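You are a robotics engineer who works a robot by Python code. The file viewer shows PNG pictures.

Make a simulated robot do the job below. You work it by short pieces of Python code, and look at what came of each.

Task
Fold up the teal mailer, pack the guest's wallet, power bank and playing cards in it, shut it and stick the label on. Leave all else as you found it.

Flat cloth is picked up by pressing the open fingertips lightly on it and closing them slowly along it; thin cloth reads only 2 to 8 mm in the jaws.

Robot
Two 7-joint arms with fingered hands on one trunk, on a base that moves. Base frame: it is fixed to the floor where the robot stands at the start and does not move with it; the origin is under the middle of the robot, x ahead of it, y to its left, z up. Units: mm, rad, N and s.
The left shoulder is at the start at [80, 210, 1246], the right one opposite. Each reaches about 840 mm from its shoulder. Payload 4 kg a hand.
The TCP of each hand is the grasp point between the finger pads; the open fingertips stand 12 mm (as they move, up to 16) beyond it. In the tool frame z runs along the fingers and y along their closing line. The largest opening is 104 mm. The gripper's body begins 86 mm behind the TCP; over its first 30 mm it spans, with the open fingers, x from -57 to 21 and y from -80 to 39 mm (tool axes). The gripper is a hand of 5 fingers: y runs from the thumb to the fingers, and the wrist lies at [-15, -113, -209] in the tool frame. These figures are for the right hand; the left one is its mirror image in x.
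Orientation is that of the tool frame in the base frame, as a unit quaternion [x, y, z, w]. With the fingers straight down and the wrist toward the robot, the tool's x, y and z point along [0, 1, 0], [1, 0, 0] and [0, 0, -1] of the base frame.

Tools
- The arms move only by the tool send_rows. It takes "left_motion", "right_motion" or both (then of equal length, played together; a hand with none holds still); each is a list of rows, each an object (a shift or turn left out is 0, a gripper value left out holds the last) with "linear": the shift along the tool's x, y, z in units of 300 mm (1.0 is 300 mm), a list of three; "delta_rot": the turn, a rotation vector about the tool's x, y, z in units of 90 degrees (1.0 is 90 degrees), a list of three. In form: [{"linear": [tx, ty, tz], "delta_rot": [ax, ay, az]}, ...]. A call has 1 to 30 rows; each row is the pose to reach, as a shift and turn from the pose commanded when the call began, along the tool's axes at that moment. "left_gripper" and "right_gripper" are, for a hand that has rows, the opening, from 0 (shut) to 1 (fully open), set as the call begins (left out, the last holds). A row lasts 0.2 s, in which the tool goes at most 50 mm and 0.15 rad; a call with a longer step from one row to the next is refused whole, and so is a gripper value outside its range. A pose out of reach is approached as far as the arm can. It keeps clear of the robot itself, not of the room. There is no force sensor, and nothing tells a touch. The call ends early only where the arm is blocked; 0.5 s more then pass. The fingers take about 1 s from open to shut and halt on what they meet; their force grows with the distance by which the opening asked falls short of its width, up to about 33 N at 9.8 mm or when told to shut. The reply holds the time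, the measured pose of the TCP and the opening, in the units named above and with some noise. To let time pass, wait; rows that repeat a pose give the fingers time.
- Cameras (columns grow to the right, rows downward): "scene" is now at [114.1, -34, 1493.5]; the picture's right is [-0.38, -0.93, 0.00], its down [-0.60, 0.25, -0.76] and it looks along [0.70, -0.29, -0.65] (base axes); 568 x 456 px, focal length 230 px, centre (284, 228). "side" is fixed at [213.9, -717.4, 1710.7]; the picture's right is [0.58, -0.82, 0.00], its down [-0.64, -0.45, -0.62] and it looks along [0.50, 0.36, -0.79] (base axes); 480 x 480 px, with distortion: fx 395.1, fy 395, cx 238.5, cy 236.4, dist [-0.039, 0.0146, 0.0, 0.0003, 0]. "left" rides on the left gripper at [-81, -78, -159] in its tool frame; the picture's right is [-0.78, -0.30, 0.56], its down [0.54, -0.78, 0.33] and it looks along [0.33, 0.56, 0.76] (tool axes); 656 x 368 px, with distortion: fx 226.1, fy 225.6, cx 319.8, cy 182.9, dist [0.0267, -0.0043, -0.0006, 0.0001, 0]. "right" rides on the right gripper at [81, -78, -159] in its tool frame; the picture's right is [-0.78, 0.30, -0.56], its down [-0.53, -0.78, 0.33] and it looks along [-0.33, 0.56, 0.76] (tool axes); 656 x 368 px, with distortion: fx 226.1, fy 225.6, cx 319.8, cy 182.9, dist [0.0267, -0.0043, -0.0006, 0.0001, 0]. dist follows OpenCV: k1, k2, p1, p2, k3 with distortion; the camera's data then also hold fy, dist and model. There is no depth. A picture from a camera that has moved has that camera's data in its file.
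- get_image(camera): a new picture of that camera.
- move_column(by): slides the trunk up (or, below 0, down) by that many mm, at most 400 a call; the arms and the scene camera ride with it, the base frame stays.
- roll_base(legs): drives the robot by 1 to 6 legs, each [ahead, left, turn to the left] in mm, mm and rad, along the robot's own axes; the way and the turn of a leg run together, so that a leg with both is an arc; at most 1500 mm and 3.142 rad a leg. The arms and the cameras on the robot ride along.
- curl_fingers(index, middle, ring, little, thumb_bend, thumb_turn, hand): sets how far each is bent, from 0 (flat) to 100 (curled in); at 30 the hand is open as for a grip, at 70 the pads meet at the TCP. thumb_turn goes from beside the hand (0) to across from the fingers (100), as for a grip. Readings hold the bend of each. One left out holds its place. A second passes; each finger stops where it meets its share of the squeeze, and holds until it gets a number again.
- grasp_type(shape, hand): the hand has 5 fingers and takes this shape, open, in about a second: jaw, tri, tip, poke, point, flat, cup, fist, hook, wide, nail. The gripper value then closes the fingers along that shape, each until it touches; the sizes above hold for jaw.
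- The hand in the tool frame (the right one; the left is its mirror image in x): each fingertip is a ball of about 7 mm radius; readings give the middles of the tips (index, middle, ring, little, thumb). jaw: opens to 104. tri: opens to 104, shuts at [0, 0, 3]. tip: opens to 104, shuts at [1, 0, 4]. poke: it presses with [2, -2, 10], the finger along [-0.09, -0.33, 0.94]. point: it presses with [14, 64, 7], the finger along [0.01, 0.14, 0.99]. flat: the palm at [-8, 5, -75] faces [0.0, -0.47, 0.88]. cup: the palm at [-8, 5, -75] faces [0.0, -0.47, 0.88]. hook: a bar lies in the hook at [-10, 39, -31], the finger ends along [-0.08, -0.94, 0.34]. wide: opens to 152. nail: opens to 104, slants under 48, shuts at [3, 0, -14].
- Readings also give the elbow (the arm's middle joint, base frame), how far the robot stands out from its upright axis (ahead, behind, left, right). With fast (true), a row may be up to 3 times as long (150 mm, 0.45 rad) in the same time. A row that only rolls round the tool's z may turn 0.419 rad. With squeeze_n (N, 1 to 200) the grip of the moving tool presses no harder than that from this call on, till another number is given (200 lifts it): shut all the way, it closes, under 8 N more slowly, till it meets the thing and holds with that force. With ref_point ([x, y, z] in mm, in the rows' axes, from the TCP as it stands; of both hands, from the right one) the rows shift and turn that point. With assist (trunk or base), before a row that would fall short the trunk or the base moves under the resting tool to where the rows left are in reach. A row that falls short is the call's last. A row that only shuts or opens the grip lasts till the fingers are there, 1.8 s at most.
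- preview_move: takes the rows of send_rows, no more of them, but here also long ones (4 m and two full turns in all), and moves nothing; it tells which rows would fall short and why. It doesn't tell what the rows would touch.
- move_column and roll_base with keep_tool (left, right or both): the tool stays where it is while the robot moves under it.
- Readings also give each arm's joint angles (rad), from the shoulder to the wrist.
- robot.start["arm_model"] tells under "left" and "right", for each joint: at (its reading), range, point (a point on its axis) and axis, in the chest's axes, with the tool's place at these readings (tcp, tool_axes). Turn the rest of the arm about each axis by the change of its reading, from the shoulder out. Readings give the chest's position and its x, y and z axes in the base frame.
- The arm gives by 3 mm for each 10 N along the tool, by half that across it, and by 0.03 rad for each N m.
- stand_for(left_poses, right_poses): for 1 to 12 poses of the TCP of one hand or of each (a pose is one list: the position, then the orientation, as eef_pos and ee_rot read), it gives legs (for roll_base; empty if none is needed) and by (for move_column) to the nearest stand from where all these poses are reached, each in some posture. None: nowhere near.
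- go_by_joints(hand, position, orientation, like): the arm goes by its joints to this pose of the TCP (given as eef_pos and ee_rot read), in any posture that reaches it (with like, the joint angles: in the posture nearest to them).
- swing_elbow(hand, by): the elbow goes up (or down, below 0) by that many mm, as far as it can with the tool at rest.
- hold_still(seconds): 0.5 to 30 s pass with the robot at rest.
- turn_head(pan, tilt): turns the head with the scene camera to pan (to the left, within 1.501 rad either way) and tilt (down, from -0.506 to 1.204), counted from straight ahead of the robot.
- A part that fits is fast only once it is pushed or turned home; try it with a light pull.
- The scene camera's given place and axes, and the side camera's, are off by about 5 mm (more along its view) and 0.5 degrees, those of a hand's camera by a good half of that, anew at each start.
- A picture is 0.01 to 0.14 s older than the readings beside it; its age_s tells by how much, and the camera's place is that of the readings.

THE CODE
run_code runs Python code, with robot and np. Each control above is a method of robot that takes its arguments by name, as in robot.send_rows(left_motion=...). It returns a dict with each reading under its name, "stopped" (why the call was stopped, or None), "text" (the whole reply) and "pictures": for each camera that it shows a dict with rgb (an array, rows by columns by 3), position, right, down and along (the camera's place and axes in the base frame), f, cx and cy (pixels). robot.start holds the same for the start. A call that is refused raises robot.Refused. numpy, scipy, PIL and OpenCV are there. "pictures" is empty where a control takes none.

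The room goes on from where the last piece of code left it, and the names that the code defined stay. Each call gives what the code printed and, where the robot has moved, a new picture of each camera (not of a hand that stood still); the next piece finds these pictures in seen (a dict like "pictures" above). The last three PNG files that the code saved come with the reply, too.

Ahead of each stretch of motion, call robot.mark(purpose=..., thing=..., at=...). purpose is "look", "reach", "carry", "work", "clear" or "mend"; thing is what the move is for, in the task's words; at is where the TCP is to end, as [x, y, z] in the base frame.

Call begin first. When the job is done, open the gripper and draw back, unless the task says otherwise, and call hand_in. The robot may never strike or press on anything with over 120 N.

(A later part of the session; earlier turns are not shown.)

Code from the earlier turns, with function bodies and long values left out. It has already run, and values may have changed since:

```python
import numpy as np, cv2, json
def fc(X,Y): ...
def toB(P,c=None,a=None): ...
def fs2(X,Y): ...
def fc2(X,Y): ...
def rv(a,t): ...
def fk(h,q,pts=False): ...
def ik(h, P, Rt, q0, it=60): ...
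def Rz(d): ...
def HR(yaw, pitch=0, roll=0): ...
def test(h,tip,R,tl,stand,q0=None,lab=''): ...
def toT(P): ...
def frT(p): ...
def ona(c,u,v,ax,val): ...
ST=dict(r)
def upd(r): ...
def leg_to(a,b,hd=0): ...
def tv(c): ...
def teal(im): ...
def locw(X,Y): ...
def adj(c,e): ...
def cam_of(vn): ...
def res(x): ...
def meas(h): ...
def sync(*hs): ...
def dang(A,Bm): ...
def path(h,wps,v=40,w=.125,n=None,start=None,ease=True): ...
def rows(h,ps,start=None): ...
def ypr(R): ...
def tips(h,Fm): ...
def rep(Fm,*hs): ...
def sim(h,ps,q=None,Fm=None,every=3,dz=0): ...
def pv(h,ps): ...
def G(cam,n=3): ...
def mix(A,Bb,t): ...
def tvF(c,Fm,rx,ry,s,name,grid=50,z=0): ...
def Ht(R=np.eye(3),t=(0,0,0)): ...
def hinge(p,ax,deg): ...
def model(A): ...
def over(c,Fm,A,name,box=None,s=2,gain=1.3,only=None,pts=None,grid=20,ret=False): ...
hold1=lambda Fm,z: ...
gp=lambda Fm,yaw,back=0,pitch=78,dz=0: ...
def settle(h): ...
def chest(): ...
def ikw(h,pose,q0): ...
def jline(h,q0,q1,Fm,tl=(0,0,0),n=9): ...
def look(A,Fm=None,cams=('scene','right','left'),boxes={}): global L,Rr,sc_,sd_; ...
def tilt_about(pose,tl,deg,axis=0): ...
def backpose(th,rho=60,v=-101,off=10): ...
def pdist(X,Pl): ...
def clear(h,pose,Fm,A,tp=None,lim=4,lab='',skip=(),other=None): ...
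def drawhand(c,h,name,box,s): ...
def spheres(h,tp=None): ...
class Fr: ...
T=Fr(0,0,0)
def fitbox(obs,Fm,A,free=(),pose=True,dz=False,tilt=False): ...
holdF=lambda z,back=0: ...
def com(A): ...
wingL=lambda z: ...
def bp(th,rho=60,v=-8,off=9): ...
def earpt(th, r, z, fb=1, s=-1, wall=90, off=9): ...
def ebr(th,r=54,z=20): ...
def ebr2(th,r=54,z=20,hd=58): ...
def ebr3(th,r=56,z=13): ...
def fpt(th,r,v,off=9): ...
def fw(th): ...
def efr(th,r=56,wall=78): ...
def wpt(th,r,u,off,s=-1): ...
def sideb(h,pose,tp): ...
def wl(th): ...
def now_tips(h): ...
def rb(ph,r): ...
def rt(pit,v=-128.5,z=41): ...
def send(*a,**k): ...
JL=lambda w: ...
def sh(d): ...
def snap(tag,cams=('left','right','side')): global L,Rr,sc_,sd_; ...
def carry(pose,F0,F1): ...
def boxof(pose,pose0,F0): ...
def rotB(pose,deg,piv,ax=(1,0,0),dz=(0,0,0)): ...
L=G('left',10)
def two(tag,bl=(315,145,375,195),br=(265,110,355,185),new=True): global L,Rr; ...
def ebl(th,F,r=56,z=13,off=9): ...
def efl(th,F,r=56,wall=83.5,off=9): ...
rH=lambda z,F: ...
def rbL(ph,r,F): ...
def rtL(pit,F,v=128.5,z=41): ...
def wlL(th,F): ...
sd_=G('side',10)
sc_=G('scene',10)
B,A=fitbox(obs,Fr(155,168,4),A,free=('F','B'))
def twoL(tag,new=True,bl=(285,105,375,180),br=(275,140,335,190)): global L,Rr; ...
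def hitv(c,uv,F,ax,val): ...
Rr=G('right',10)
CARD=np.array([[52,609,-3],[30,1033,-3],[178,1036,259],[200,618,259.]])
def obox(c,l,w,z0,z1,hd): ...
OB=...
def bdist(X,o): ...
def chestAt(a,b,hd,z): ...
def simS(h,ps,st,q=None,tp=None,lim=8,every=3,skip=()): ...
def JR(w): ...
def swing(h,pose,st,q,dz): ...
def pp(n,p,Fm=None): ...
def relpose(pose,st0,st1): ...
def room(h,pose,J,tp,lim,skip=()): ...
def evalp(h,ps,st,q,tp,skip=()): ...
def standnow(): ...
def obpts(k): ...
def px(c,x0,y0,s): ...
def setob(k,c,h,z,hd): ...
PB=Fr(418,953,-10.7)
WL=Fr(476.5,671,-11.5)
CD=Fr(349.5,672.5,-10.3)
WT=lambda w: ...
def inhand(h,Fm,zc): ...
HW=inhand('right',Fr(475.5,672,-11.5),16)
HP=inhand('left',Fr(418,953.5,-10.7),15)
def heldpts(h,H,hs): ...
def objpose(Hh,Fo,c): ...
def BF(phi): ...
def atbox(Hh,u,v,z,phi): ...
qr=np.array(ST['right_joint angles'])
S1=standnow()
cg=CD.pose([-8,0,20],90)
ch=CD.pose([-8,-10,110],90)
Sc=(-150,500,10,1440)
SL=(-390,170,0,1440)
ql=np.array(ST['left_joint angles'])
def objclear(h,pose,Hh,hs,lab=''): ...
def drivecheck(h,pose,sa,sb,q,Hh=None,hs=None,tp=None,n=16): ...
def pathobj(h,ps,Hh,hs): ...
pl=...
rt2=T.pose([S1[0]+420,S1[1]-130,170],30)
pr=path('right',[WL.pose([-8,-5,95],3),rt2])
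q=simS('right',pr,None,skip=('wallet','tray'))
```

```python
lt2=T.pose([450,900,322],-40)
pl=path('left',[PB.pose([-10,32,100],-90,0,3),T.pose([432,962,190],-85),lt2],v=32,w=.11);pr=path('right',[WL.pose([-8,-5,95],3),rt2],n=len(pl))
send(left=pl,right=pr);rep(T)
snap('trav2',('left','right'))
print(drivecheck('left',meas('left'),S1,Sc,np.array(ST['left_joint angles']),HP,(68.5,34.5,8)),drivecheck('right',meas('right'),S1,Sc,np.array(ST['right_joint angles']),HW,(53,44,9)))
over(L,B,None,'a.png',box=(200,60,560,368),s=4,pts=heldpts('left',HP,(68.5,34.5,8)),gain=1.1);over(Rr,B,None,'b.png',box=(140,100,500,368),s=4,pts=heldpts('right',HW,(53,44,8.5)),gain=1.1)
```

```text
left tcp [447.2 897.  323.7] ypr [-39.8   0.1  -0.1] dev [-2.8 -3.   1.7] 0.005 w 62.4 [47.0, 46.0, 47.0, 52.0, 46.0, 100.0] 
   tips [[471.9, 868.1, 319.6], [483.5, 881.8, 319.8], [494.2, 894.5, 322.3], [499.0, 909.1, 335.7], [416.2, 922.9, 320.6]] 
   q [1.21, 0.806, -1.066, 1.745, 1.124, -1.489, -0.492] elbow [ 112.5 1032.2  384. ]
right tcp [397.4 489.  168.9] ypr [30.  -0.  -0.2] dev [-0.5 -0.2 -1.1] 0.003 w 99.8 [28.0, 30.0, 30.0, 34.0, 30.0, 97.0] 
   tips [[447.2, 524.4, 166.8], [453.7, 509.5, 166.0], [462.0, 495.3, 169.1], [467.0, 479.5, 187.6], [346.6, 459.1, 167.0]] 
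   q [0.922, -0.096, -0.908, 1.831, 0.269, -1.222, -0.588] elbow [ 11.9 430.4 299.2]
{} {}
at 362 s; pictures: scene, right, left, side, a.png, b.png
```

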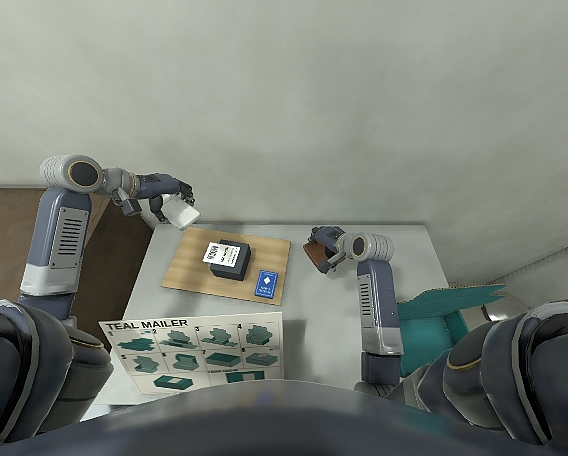

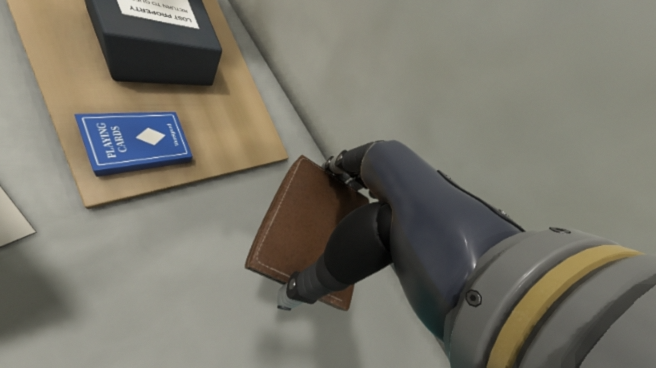

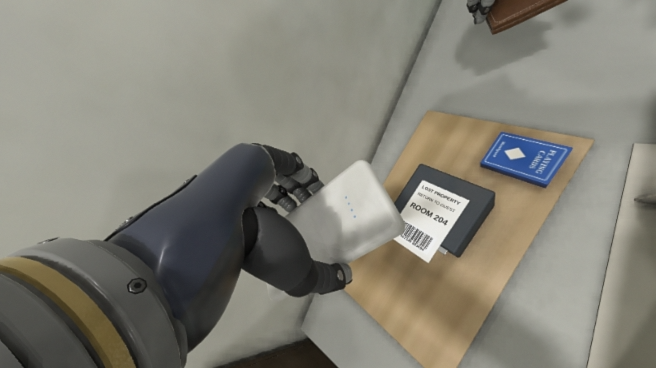

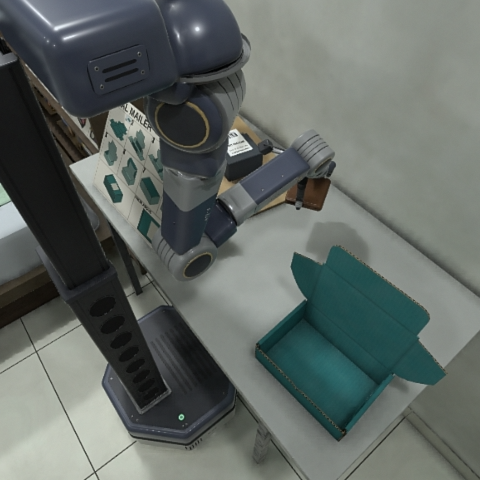

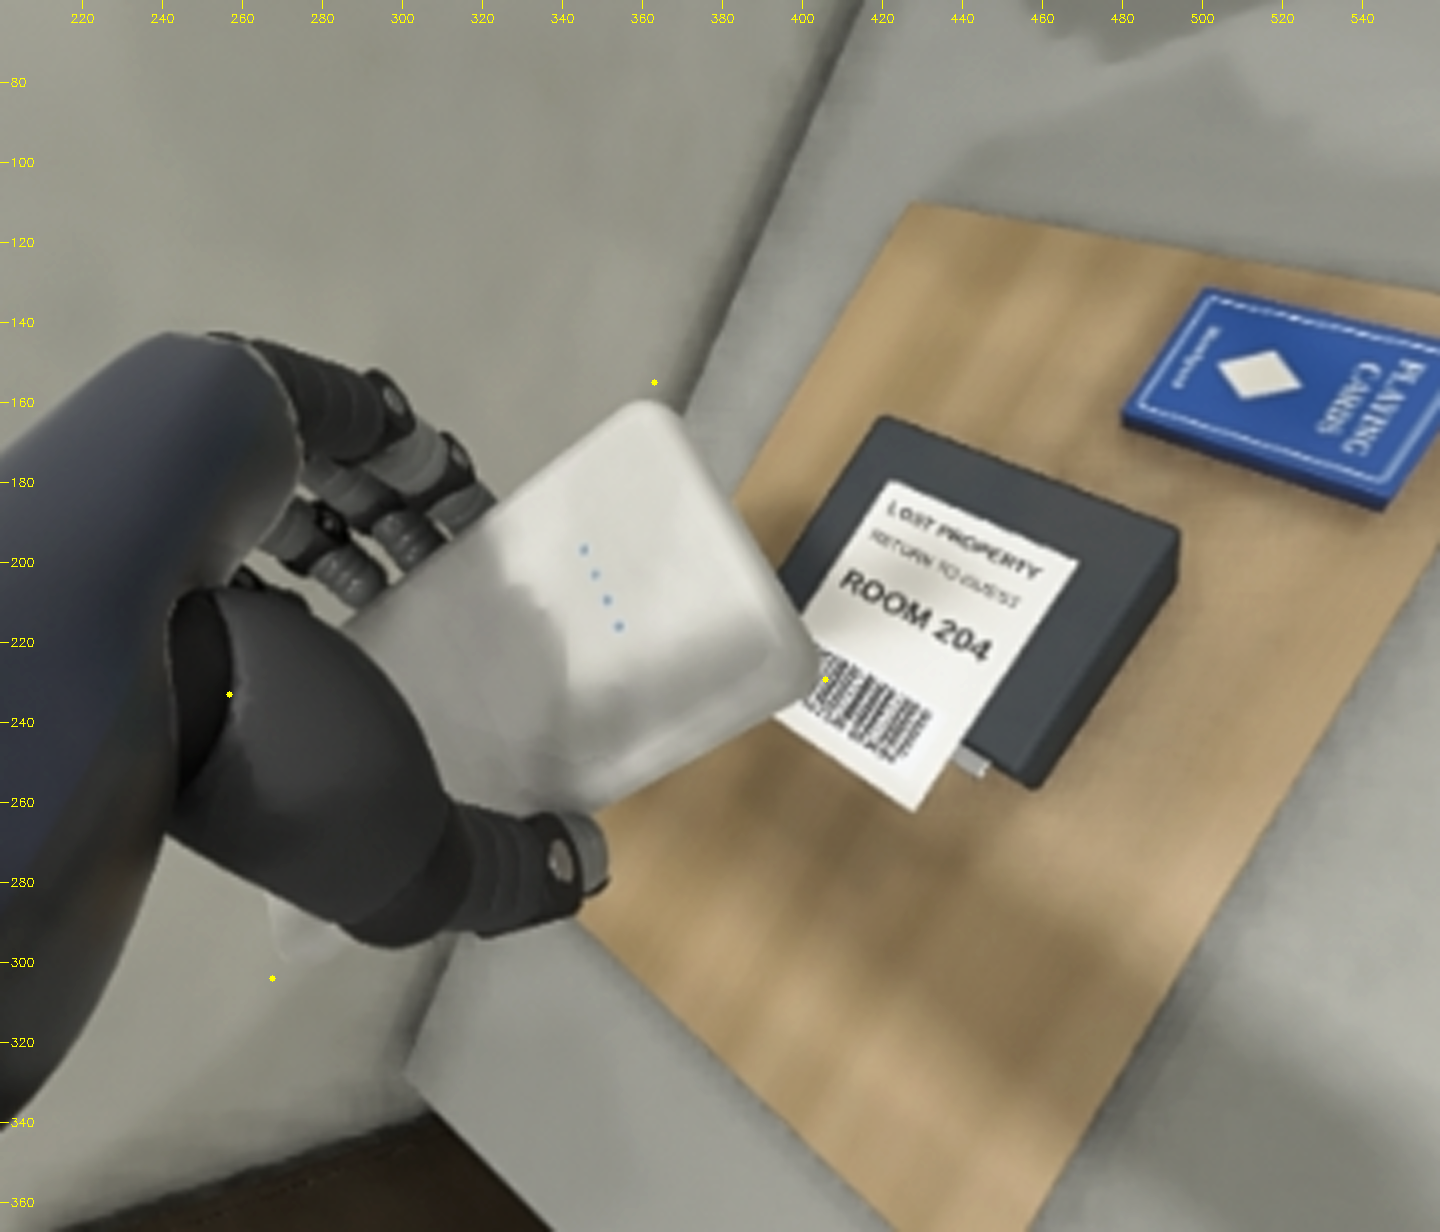

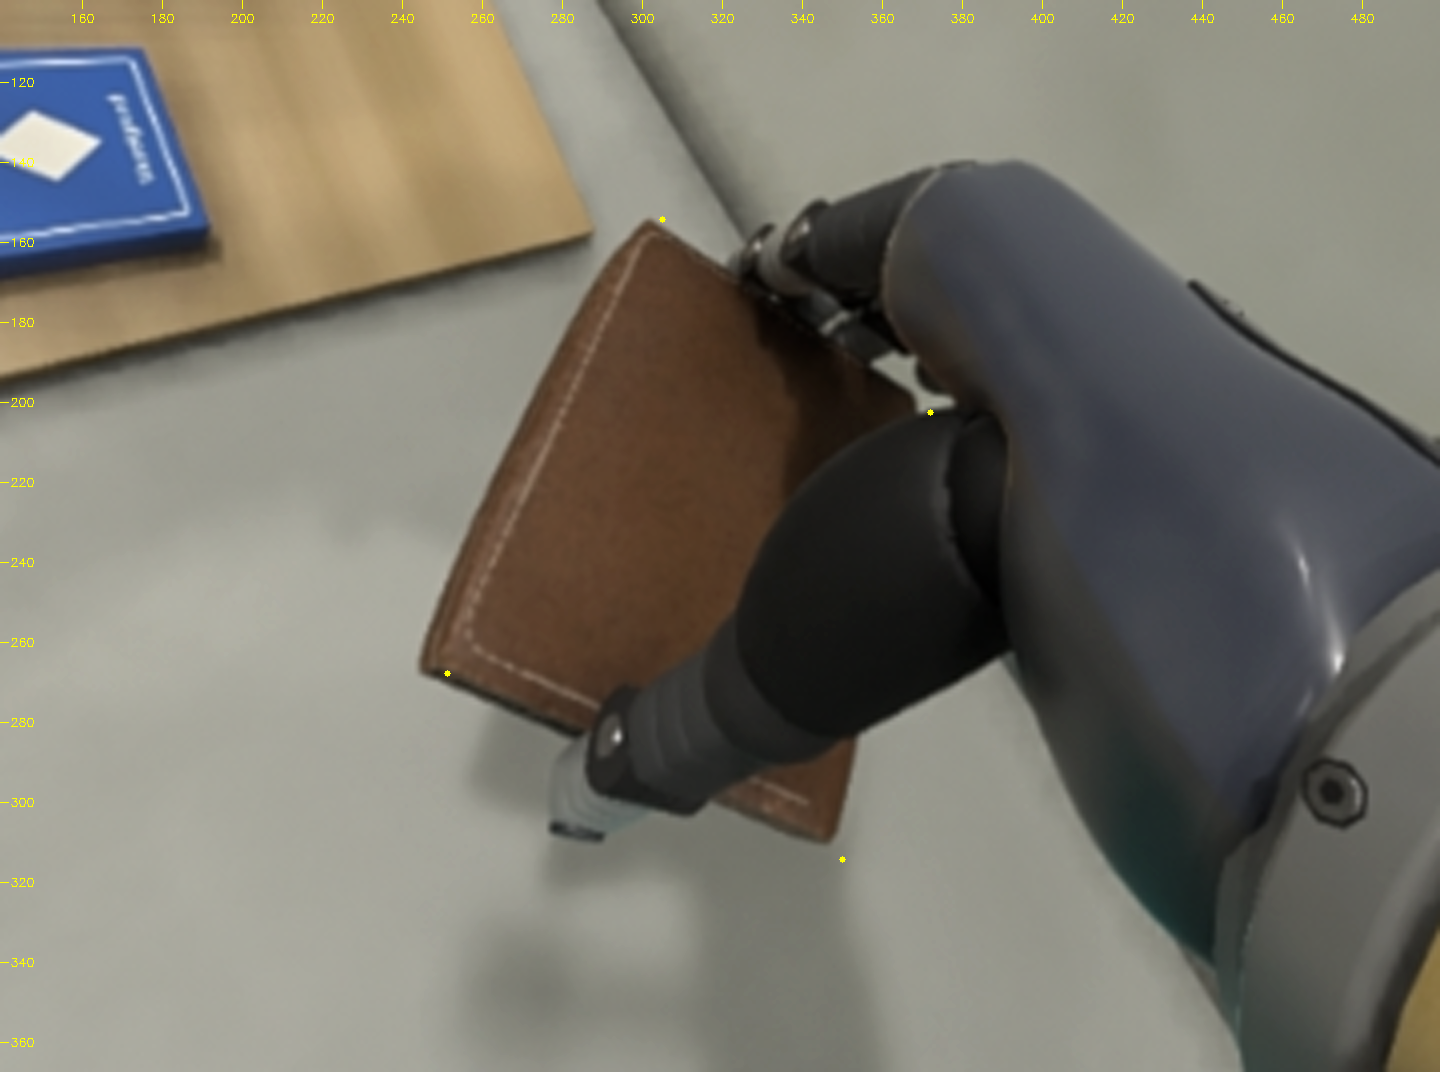

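```python
robot.mark(purpose='carry',thing='wallet',at=atbox(HW,-3,0,10,90)[0].tolist())
r=upd(robot.roll_base(legs=[leg_to(*Sc[:3])]));print(r['stopped']);sync();Sc=standnow();print(Sc);rep(B)
snap('Sc',('left','right','side','scene'))
wv=[atbox(HW,15,215,160,50),atbox(HW,-18,125,150,68),atbox(HW,-8,10,122,88),atbox(HW,-3,0,100,90)]
pr=path('right',wv,v=36);q=simS('right',pr,None,lim=20,every=2);print(pathobj('right',pr,HW,(53,44,9)))
p2=path('right',[atbox(HW,-3,0,10,90)],start=wv[-1]);simS('right',p2,None,q,lim=12,skip=('table',))
r=robot.preview_move(right_motion=rows('right',pr+p2));print(r['text'][:600])
over(sd_,B,A,'a.png',box=(230,230,480,480),s=4.5);over(sc_,B,A,'b.png',box=(280,220,520,420),s=5)
```

```text
None
(np.float64(-149.2587570126944), np.float64(500.36801509775233), 10.222092108757282, np.float64(1439.8))
left tcp [159.3 683.1 323.6] ypr [-33.5   0.1   0.2] dev [0. 0. 0.] 0.000 w 62.4 [47.0, 46.0, 47.0, 52.0, 46.0, 100.0] 
   tips [[187.1, 657.1, 319.4], [197.1, 672.0, 319.8], [206.3, 685.8, 322.4], [209.4, 700.7, 335.9], [125.6, 705.5, 320.5]] 
   q [1.21, 0.805, -1.068, 1.747, 1.119, -1.485, -0.494] elbow [-91.3 927.4 382. ]
right tcp [154.3 271.6 169.5] ypr [36.3 -0.1 -0.3] dev [0. 0. 0.] 0.000 w 98.9 [30.0, 31.0, 31.0, 34.0, 34.0, 97.0] 
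   tips [[199.7, 311.2, 167.8], [207.7, 297.0, 166.0], [217.2, 284.4, 169.4], [224.5, 269.7, 188.2], [106.6, 236.2, 168.8]] 
   q [0.92, -0.094, -0.911, 1.831, 0.265, -1.222, -0.583] elbow [-72.9 325.  300.7]
0 e0 [0.94, -0.2, -0.84, 1.88, 0.26, -1.25, -0.72] el [-98. 347. 306.] wr [194. 357. 379.] {}
2 e0 [0.93, -0.46, -0.56, 2.04, 0.34, -1.35, -1.14] el [-152.  402.  337.] wr [135. 322. 377.] {}
4 e0 [0.9, -0.56, -0.31, 2.11, 0.48, -1.46, -1.43] el [-173.  420.  354.] wr [ 96. 286. 374.] {}
6 e0 [0.88, -0.43, -0.05, 2.05, 0.62, -1.75, -1.72] el [-146.  400.  334.] wr [ 91. 219. 369.] {}
8 e0 [0.64, -0.19, 0.31, 1.86, 0.66, -1.98, -1.95] el [-101.  347.  307.] wr [115. 145. 360.] {}
10 e0 [-0.85, -0.27, 1.68, 1.6, 0.84, -1.98, -2.05] el [-93. 251. 308.] wr [149.  76. 345.] {}
12 e0 [-1.09, -0.4, 1.78, 1.39, 0.92, -1.87, -2.15] el [-88. 207. 320.] wr [170.  52. 314.] {'fore:box.tuck': 36}
{'fL': 11}
0 e0 [-1.1, -0.39, 1.78, 1.34, 0.91, -1.83, -2.18] el [-86. 208. 319.] wr [170.  52. 298.] {'fore:box.tuck': 33}
1 e0 [-1.13, -0.39, 1.78, 1.24, 0.9, -1.75, -2.24] el [-83. 207. 319.] wr [170.  52. 268.] {'fore:box.lid': 40, 'fore:box.tuck': 32}
2 e0 [-1.19, -0.39, 1.79, 1.12, 0.91, -1.66, -2.29] el [-77. 203. 319.] wr [170.  52. 238.] {'fore:box.lid': 31, 'fore:box.tuck': 31, 'fore:box.fR': 32}
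3 e0 [-1.23, -0.4, 1.8, 1.06, 0.92, -1.61, -2.31] el [-73. 201. 320.] wr [170.  52. 224.] {'fore:box.lid': 30, 'fore:box.tuck': 31, 'fore:box.fR': 29}
every row is in reach
right fingertips at the last pose, as now bent (base frame): [[559.0, -630.0, 855.0], [574.0, -635.0, 853.0], [589.0, -638.0, 857.0], [604.0, -645.0, 875.0], [539.0, -748.0, 855.0]]
at 364 s; pictures: scene, right, left, side, a.png, b.png
```

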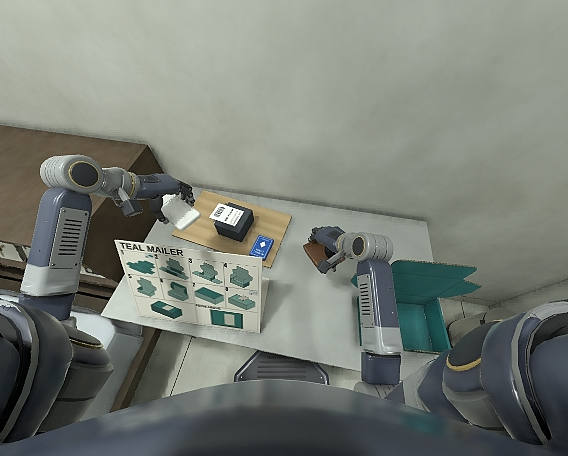

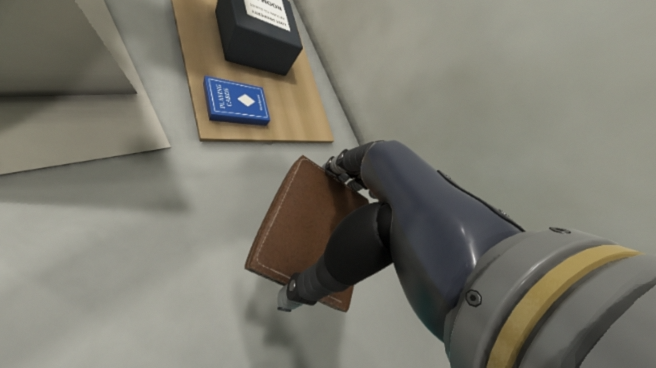

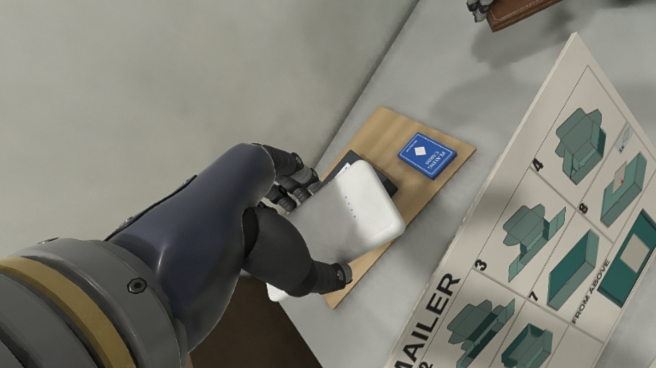

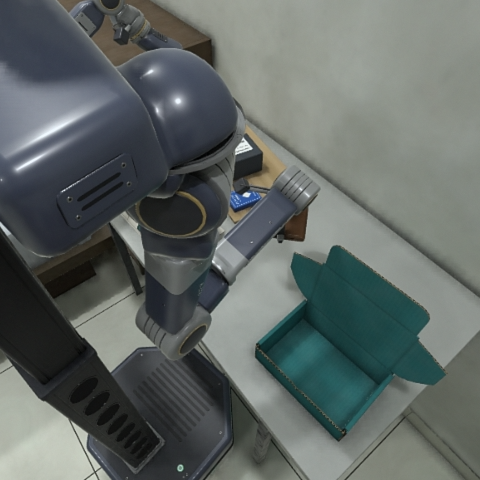

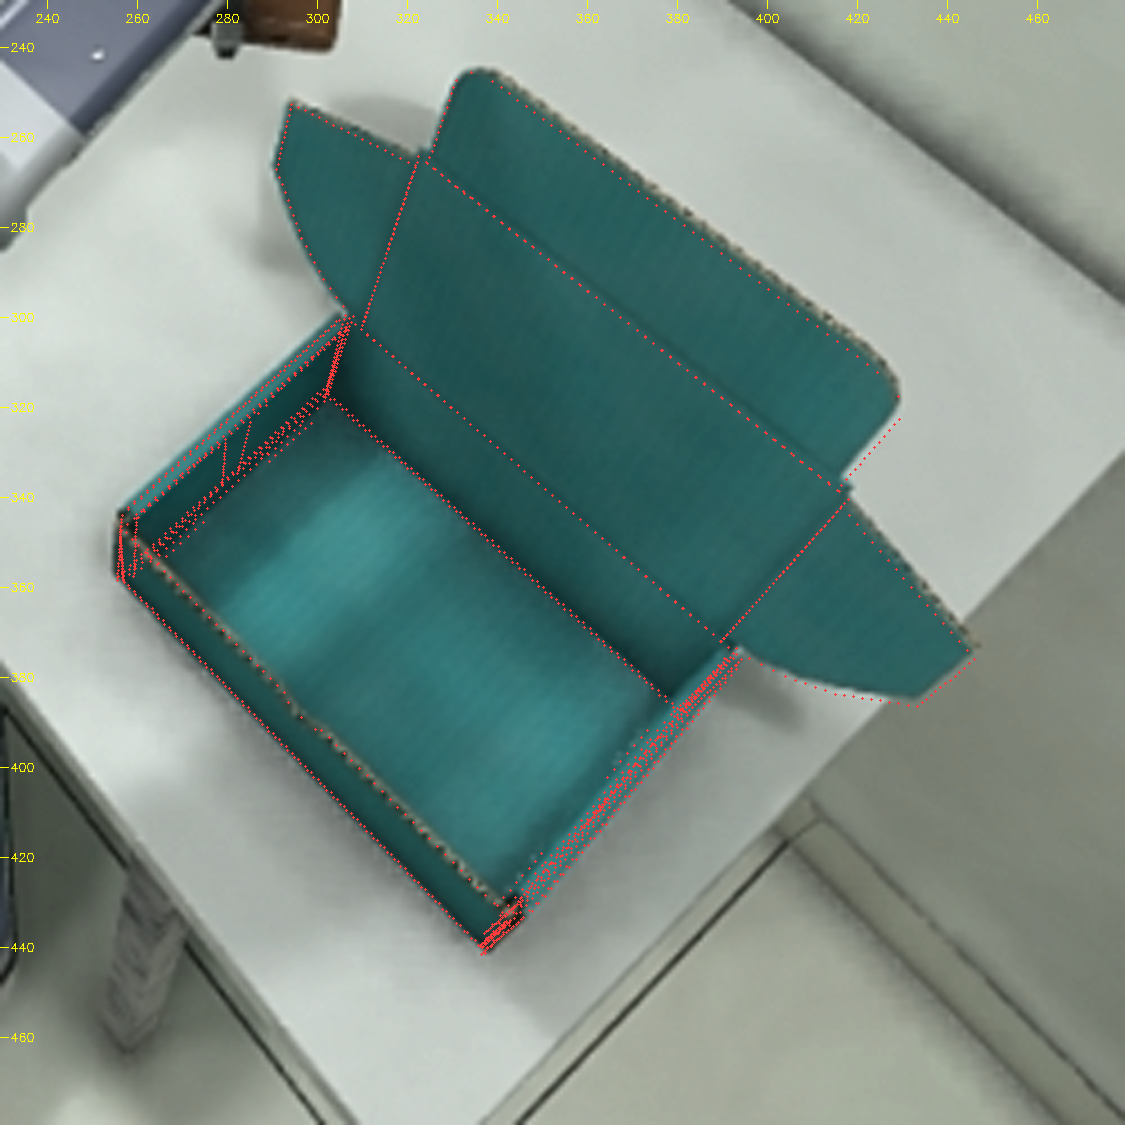

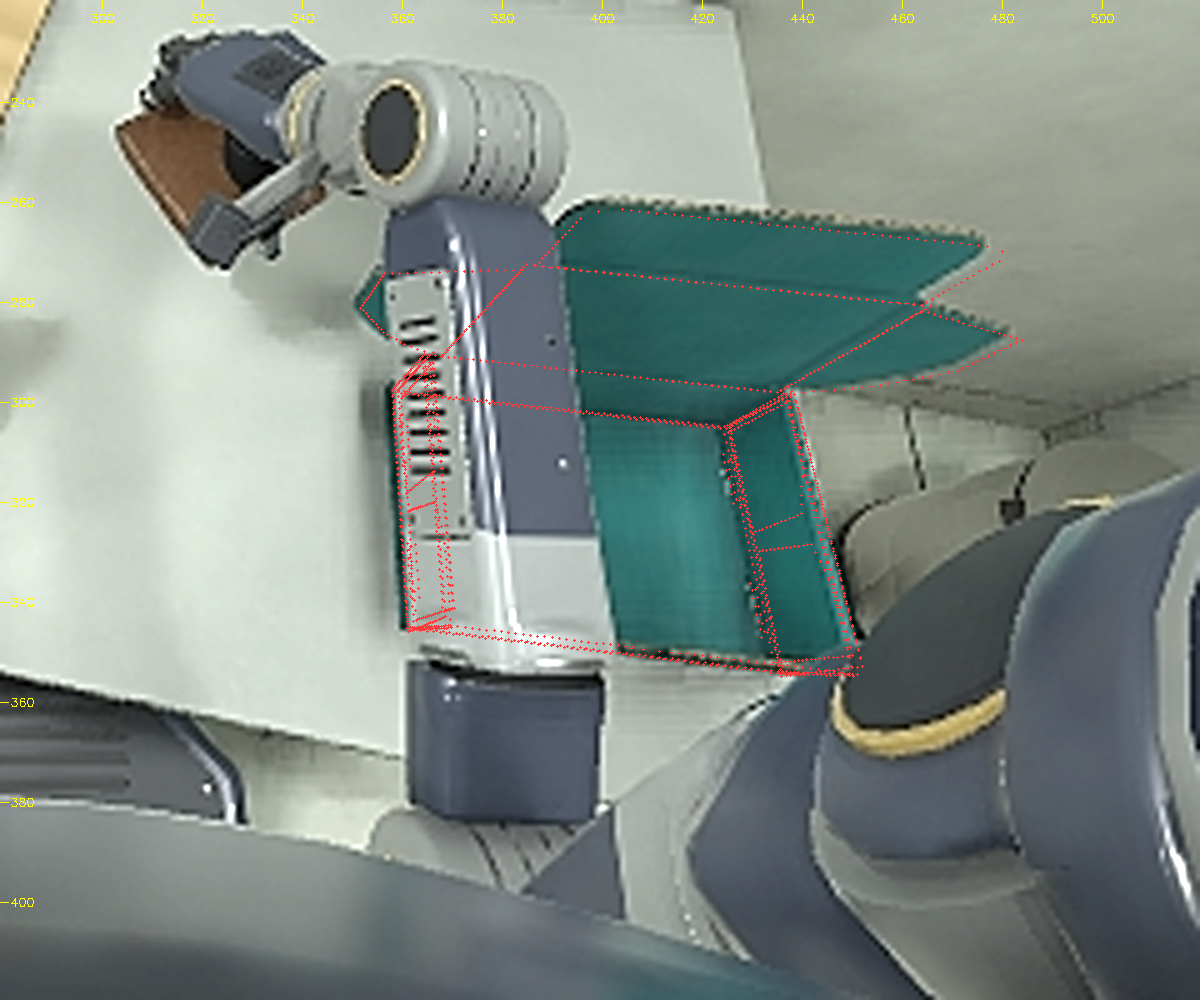

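```python
wv=[atbox(HW,70,268,135,45),atbox(HW,-2,215,118,55),atbox(HW,-18,120,112,70),atbox(HW,-6,15,110,88),atbox(HW,-2,0,85,90)]
pr=path('right',wv,v=28);q=simS('right',pr,None,lim=18,every=1);print(pathobj('right',pr,HW,(53,44,9)))
p2=path('right',[atbox(HW,-2,0,10,90)],start=wv[-1]);simS('right',p2,None,q,lim=12,skip=('table',))
r=robot.preview_move(right_motion=rows('right',pr+p2));print(r['text'][:100])
```

```text
0 e0 [0.93, -0.16, -0.88, 1.84, 0.26, -1.21, -0.67] el [-91. 339. 304.] wr [200. 366. 374.] {}
1 e0 [0.92, -0.29, -0.79, 1.88, 0.25, -1.21, -0.83] el [-119.  366.  315.] wr [178. 363. 365.] {}
2 e0 [0.9, -0.39, -0.69, 1.91, 0.28, -1.21, -0.98] el [-141.  384.  326.] wr [157. 356. 356.] {}
3 e0 [0.87, -0.47, -0.59, 1.94, 0.32, -1.22, -1.12] el [-159.  396.  338.] wr [138. 347. 349.] {}
4 e0 [0.84, -0.53, -0.48, 1.97, 0.38, -1.25, -1.26] el [-173.  404.  348.] wr [119. 333. 343.] {}
5 e0 [0.81, -0.57, -0.35, 1.99, 0.46, -1.29, -1.41] el [-183.  408.  355.] wr [102. 312. 338.] {}
6 e0 [0.8, -0.58, -0.23, 1.99, 0.53, -1.36, -1.53] el [-185.  409.  357.] wr [ 89. 289. 334.] {}
7 e0 [0.79, -0.55, -0.14, 1.98, 0.58, -1.44, -1.63] el [-180.  405.  353.] wr [ 86. 267. 331.] {}
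8 e0 [0.77, -0.49, -0.05, 1.95, 0.62, -1.55, -1.73] el [-168.  396.  342.] wr [ 88. 239. 329.] {}
9 e0 [0.76, -0.41, 0.05, 1.9, 0.65, -1.67, -1.83] el [-149.  385.  330.] wr [ 94. 208. 327.] {}
10 e0 [0.76, -0.31, 0.12, 1.84, 0.64, -1.78, -1.93] el [-128.  371.  319.] wr [103. 179. 326.] {}
11 e0 [0.75, -0.21, 0.19, 1.77, 0.62, -1.88, -2.02] el [-103.  356.  309.] wr [115. 151. 326.] {}
12 e0 [0.75, -0.11, 0.25, 1.69, 0.56, -1.97, -2.14] el [-76. 340. 302.] wr [129. 121. 325.] {}
13 e0 [-0.57, -0.13, 1.49, 1.6, 0.66, -1.98, -2.14] el [-78. 296. 301.] wr [143.  94. 325.] {}
14 e0 [-0.97, -0.25, 1.81, 1.51, 0.77, -1.96, -2.15] el [-81. 253. 306.] wr [157.  72. 324.] {}
15 e0 [-1.09, -0.33, 1.85, 1.41, 0.84, -1.9, -2.17] el [-81. 225. 313.] wr [168.  57. 312.] {'fore:box.tuck': 36}
16 e0 [-1.13, -0.36, 1.86, 1.34, 0.86, -1.86, -2.2] el [-80. 217. 315.] wr [171.  52. 299.] {'fore:box.tuck': 32}
{}
0 e0 [-1.17, -0.36, 1.85, 1.21, 0.85, -1.75, -2.27] el [-76. 215. 315.] wr [171.  52. 262.] {'fore:box.lid': 36, 'fore:box.tuck': 31, 'fore:box.fR': 39}
1 e0 [-1.25, -0.37, 1.87, 1.06, 0.87, -1.63, -2.33] el [-69. 209. 316.] wr [171.  52. 224.] {'fore:box.lid': 29, 'fore:box.tuck': 30, 'fore:box.fR': 29}
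every row is in reach
right fingertips at the last pose, as now bent (base frame): [[559.0, -630.0,
at 364 s; pictures: scene, side
```

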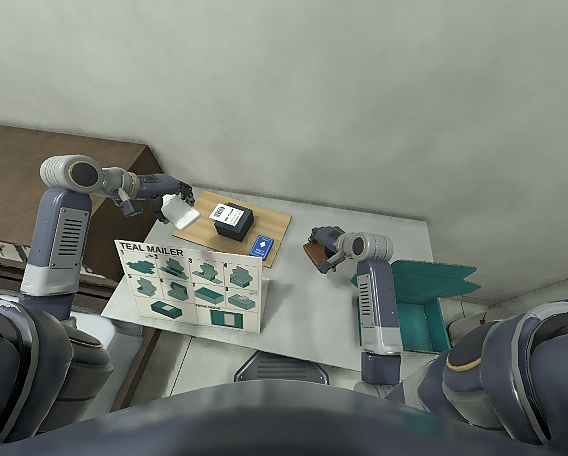

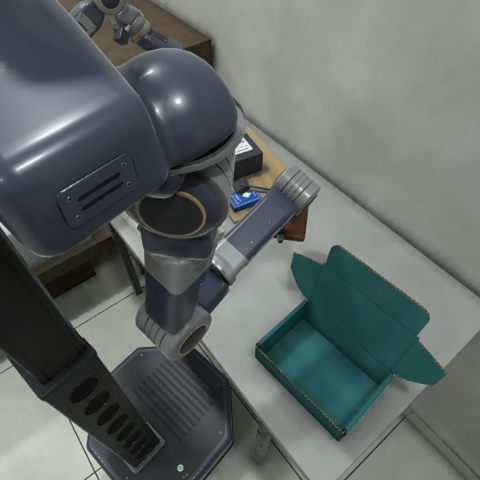

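```python
def atbox(Hh,u,v,z,phi,ry=0,rx=0):
    R=(B.R@rv([0,1,0],np.radians(ry))@rv([1,0,0],np.radians(rx))@Rz(phi))@Hh[1].T;return (B.w([u,v,z])-R@Hh[0],R)
wv=[atbox(HW,70,268,135,45),atbox(HW,-2,215,120,55,-3),atbox(HW,-16,120,116,70,-8,-3),atbox(HW,-4,15,110,88,-11,-4),atbox(HW,-1,0,70,90,-7,-2)]
pr=path('right',wv,v=30);q=simS('right',pr,None,lim=18,every=1);print(pathobj('right',pr,HW,(53,44,9)))
p2=path('right',[atbox(HW,-1,0,30,90,-1),atbox(HW,-1,0,10,90)],start=wv[-1],v=15);q=simS('right',p2,None,q,lim=12,skip=('table',),every=1)
p3=path('right',[atbox(HW,-5,0,70,90,-6,-2),atbox(HW,-10,30,115,88,-11,-4),B.pose([-20,140,125],80),B.pose([20,300,130],78),ch,cg],start=p2[-1]);simS('right',p3,None,q,JR(100),lim=12,skip=('table','wallet'),every=2)
```

```text
0 e0 [0.93, -0.17, -0.87, 1.85, 0.26, -1.21, -0.68] el [-93. 340. 304.] wr [199. 366. 373.] {}
1 e0 [0.92, -0.31, -0.78, 1.89, 0.26, -1.21, -0.86] el [-122.  369.  316.] wr [175. 362. 363.] {}
2 e0 [0.9, -0.41, -0.67, 1.92, 0.29, -1.21, -1.02] el [-146.  388.  329.] wr [152. 354. 354.] {}
3 e0 [0.86, -0.5, -0.55, 1.95, 0.34, -1.22, -1.17] el [-165.  400.  342.] wr [130. 343. 347.] {}
4 e0 [0.82, -0.57, -0.41, 1.98, 0.43, -1.24, -1.35] el [-182.  408.  355.] wr [106. 324. 340.] {}
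5 e0 [0.79, -0.61, -0.26, 2.0, 0.53, -1.29, -1.53] el [-191.  412.  362.] wr [ 86. 299. 334.] {}
6 e0 [0.77, -0.61, -0.14, 2.0, 0.61, -1.36, -1.66] el [-192.  411.  362.] wr [ 74. 275. 331.] {}
7 e0 [0.75, -0.57, -0.03, 1.99, 0.67, -1.45, -1.79] el [-186.  404.  356.] wr [ 71. 249. 330.] {}
8 e0 [0.73, -0.5, 0.08, 1.95, 0.71, -1.55, -1.91] el [-172.  395.  344.] wr [ 71. 219. 330.] {}
9 e0 [0.72, -0.42, 0.18, 1.91, 0.72, -1.65, -2.03] el [-154.  383.  332.] wr [ 75. 188. 329.] {}
10 e0 [0.7, -0.32, 0.27, 1.85, 0.7, -1.76, -2.14] el [-130.  368.  319.] wr [ 85. 159. 329.] {}
11 e0 [0.68, -0.2, 0.36, 1.76, 0.65, -1.86, -2.26] el [-100.  352.  307.] wr [ 97. 126. 330.] {}
12 e0 [0.68, -0.09, 0.43, 1.68, 0.57, -1.95, -2.4] el [-70. 337. 301.] wr [109.  97. 330.] {}
13 e0 [-0.35, -0.04, 1.46, 1.61, 0.55, -1.98, -2.49] el [-58. 318. 298.] wr [121.  78. 328.] {}
14 e0 [-0.83, -0.26, 1.7, 1.46, 0.78, -1.83, -2.35] el [-92. 257. 307.] wr [138.  63. 304.] {}
15 e0 [-0.92, -0.29, 1.74, 1.38, 0.81, -1.78, -2.35] el [-91. 243. 310.] wr [145.  58. 287.] {}
{}
0 e0 [-0.97, -0.31, 1.75, 1.33, 0.83, -1.76, -2.34] el [-89. 236. 311.] wr [150.  56. 279.] {}
1 e0 [-1.07, -0.34, 1.78, 1.25, 0.85, -1.72, -2.32] el [-85. 223. 314.] wr [159.  54. 263.] {}
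2 e0 [-1.16, -0.37, 1.81, 1.16, 0.88, -1.68, -2.3] el [-78. 211. 317.] wr [167.  52. 246.] {'fore:box.lid': 35, 'fore:box.tuck': 34, 'fore:box.fR': 36}
3 e0 [-1.22, -0.38, 1.82, 1.09, 0.9, -1.64, -2.31] el [-73. 205. 318.] wr [171.  52. 231.] {'fore:box.lid': 29, 'fore:box.tuck': 30, 'fore:box.fR': 30}
4 e0 [-1.25, -0.39, 1.83, 1.05, 0.91, -1.62, -2.32] el [-70. 203. 319.] wr [172.  52. 224.] {'fore:box.lid': 28, 'fore:box.tuck': 29, 'fore:box.fR': 27}
0 e0 [-1.12, -0.35, 1.79, 1.18, 0.86, -1.69, -2.32] el [-81. 217. 315.] wr [162.  54. 248.] {'fore:box.tuck': 39}
2 e0 [-0.52, -0.14, 1.52, 1.59, 0.66, -1.93, -2.4] el [-81. 296. 301.] wr [125.  78. 325.] {}
4 e0 [-0.13, -0.31, 0.88, 1.77, 0.83, -1.79, -2.04] el [-139.  291.  316.] wr [120. 140. 336.] {}
6 e0 [-0.11, -0.39, 0.56, 1.87, 0.84, -1.62, -1.71] el [-163.  282.  327.] wr [129. 212. 335.] {}
8 e0 [-0.15, -0.4, 0.29, 1.92, 0.75, -1.43, -1.45] el [-164.  270.  329.] wr [136. 290. 338.] {}
10 e0 [-0.22, -0.28, 0.1, 1.86, 0.63, -1.33, -1.21] el [-131.  271.  315.] wr [156. 359. 339.] {}
12 e0 [-0.27, -0.03, -0.0, 1.67, 0.55, -1.28, -1.04] el [-63. 295. 299.] wr [206. 425. 338.] {}
14 e0 [-0.32, 0.27, -0.04, 1.34, 0.53, -1.2, -0.96] el [ 17. 336. 303.] wr [274. 490. 333.] {}
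15 e0 [-0.34, 0.4, -0.05, 1.16, 0.53, -1.14, -0.96] el [ 50. 356. 314.] wr [304. 517. 329.] {'cam:card': 38}
16 e0 [-0.36, 0.5, -0.05, 1.0, 0.55, -1.09, -0.96] el [ 74. 372. 326.] wr [325. 538. 325.] {'cam:card': 29}
17 e0 [-0.37, 0.56, -0.05, 0.9, 0.55, -1.04, -0.97] el [ 85. 381. 333.] wr [334. 549. 319.] {'cam:card': 28}
18 e0 [-0.39, 0.58, -0.05, 0.79, 0.58, -0.96, -1.02] el [ 90. 387. 336.] wr [335. 555. 296.] {'cam:card': 25}
19 e0 [-0.4, 0.64, -0.03, 0.54, 0.66, -0.8, -1.15] el [101. 397. 345.] wr [336. 559. 251.] {'cam:card': 44}
20 e0 [-0.41, 0.69, -0.01, 0.39, 0.71, -0.72, -1.25] el [110. 406. 353.] wr [336. 560. 229.] {'idxD:tray': 3, 'midD:tray': 2, 'ringD:tray': 6, 'thD:tray': 3}
at 364 s; pictures: none, as the robot has not moved
```

```python
wv=[atbox(HW,70,268,135,45),atbox(HW,-2,215,120,55,-2,-3),atbox(HW,-16,120,118,68,-6,-10),atbox(HW,-6,20,106,84,-8,-15),atbox(HW,-2,2,66,90,-5,-9)]
pr=path('right',wv,v=30);q=simS('right',pr,None,lim=18,every=1);print(pathobj('right',pr,HW,(53,44,9)))
p2=path('right',[atbox(HW,-1,0,30,90,-1,-2),atbox(HW,-1,0,10,90)],start=wv[-1],v=15);q=simS('right',p2,None,q,lim=12,skip=('table',),every=1)
```

```text
0 e0 [0.93, -0.17, -0.87, 1.85, 0.26, -1.21, -0.67] el [-93. 340. 304.] wr [199. 366. 373.] {}
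1 e0 [0.92, -0.31, -0.78, 1.89, 0.26, -1.21, -0.85] el [-122.  369.  316.] wr [175. 362. 363.] {}
2 e0 [0.9, -0.41, -0.67, 1.92, 0.29, -1.21, -1.01] el [-145.  387.  329.] wr [153. 354. 355.] {}
3 e0 [0.86, -0.49, -0.56, 1.95, 0.33, -1.22, -1.16] el [-164.  399.  342.] wr [131. 344. 348.] {}
4 e0 [0.82, -0.57, -0.43, 1.99, 0.39, -1.24, -1.32] el [-182.  407.  354.] wr [109. 329. 343.] {}
5 e0 [0.79, -0.61, -0.3, 2.01, 0.46, -1.27, -1.48] el [-193.  411.  363.] wr [ 89. 308. 339.] {}
6 e0 [0.76, -0.62, -0.19, 2.02, 0.53, -1.32, -1.6] el [-196.  410.  365.] wr [ 77. 288. 337.] {}
7 e0 [0.74, -0.6, -0.1, 2.03, 0.56, -1.38, -1.71] el [-193.  405.  361.] wr [ 73. 268. 339.] {}
8 e0 [0.72, -0.55, -0.0, 2.02, 0.58, -1.46, -1.82] el [-184.  398.  352.] wr [ 73. 243. 341.] {}
9 e0 [0.71, -0.49, 0.09, 1.99, 0.6, -1.53, -1.92] el [-171.  389.  342.] wr [ 76. 218. 343.] {}
10 e0 [0.69, -0.4, 0.17, 1.95, 0.59, -1.62, -2.02] el [-153.  378.  330.] wr [ 84. 193. 344.] {}
11 e0 [0.67, -0.31, 0.25, 1.89, 0.56, -1.7, -2.12] el [-129.  364.  318.] wr [ 95. 166. 344.] {}
12 e0 [0.66, -0.21, 0.31, 1.82, 0.51, -1.77, -2.24] el [-106.  352.  309.] wr [107. 142. 343.] {}
13 e0 [0.65, -0.14, 0.35, 1.76, 0.45, -1.8, -2.34] el [-87. 342. 303.] wr [118. 125. 339.] {}
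14 e0 [0.65, -0.02, 0.4, 1.57, 0.38, -1.85, -2.46] el [-55. 327. 298.] wr [139.  97. 312.] {}
15 e0 [0.66, 0.02, 0.41, 1.47, 0.35, -1.85, -2.52] el [-42. 320. 298.] wr [148.  87. 296.] {}
{}
0 e0 [0.67, 0.05, 0.41, 1.42, 0.33, -1.86, -2.53] el [-34. 316. 297.] wr [153.  81. 286.] {}
1 e0 [0.69, 0.11, 0.43, 1.31, 0.3, -1.86, -2.56] el [-20. 309. 298.] wr [160.  70. 268.] {'fore:box.tuck': 39}
2 e0 [0.71, 0.16, 0.43, 1.19, 0.26, -1.85, -2.59] el [ -5. 300. 299.] wr [168.  60. 249.] {'fore:box.lid': 34, 'fore:box.tuck': 32, 'fore:box.fR': 36}
3 e0 [0.73, 0.19, 0.44, 1.1, 0.24, -1.83, -2.61] el [  3. 294. 300.] wr [171.  54. 232.] {'fore:box.lid': 29, 'fore:box.tuck': 30, 'fore:box.fR': 29}
4 e0 [0.74, 0.21, 0.44, 1.05, 0.23, -1.81, -2.62] el [  7. 292. 301.] wr [172.  52. 224.] {'fore:box.lid': 28, 'fore:box.tuck': 29, 'fore:box.fR': 28}
at 364 s; pictures: none, as the robot has not moved
```

```python
pr=path('right',wv+[atbox(HW,-1,0,28,90,0,-1)],v=30)
send(right=pr);rep(B,'right')
snap('walLow',('left','right','side'))
over(sd_,B,A,'a.png',box=(230,230,480,480),s=4.5,pts=heldpts('right',HW,(53,44,8.5)));over(Rr,B,A,'b.png',pts=heldpts('right',HW,(53,44,8.5)))
P_,R_=meas('right');print(B.l(P_+R_@HW[0]),B.l(heldpts('right',HW,(53,44,-8.5))))
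```

```text
right tcp [-8.1 -0.8 32.6] ypr [90.3 -0.8  0.1] dev [-0.4  1.2 -0.9] 0.005 w 103.2 [29.0, 31.0, 31.0, 34.0, 26.0, 97.0] 
   tips [[-14.5, 59.0, 30.3], [2.6, 57.3, 28.2], [18.3, 57.6, 31.6], [34.7, 55.2, 50.3], [-7.5, -60.2, 32.8]] 
   q [-1.148, -0.607, 1.412, 1.159, 1.232, -1.47, -2.168] elbow [-93.3 141.9 354.5]
[-1.4  1.2 27. ] [[ 42.7 -51.8  19.4]
 [ 42.4  54.2  17.4]
 [-45.6  53.9  17.7]
 [-45.3 -52.1  19.7]]
at 370 s; pictures: scene, right, side, a.png, b.png
```

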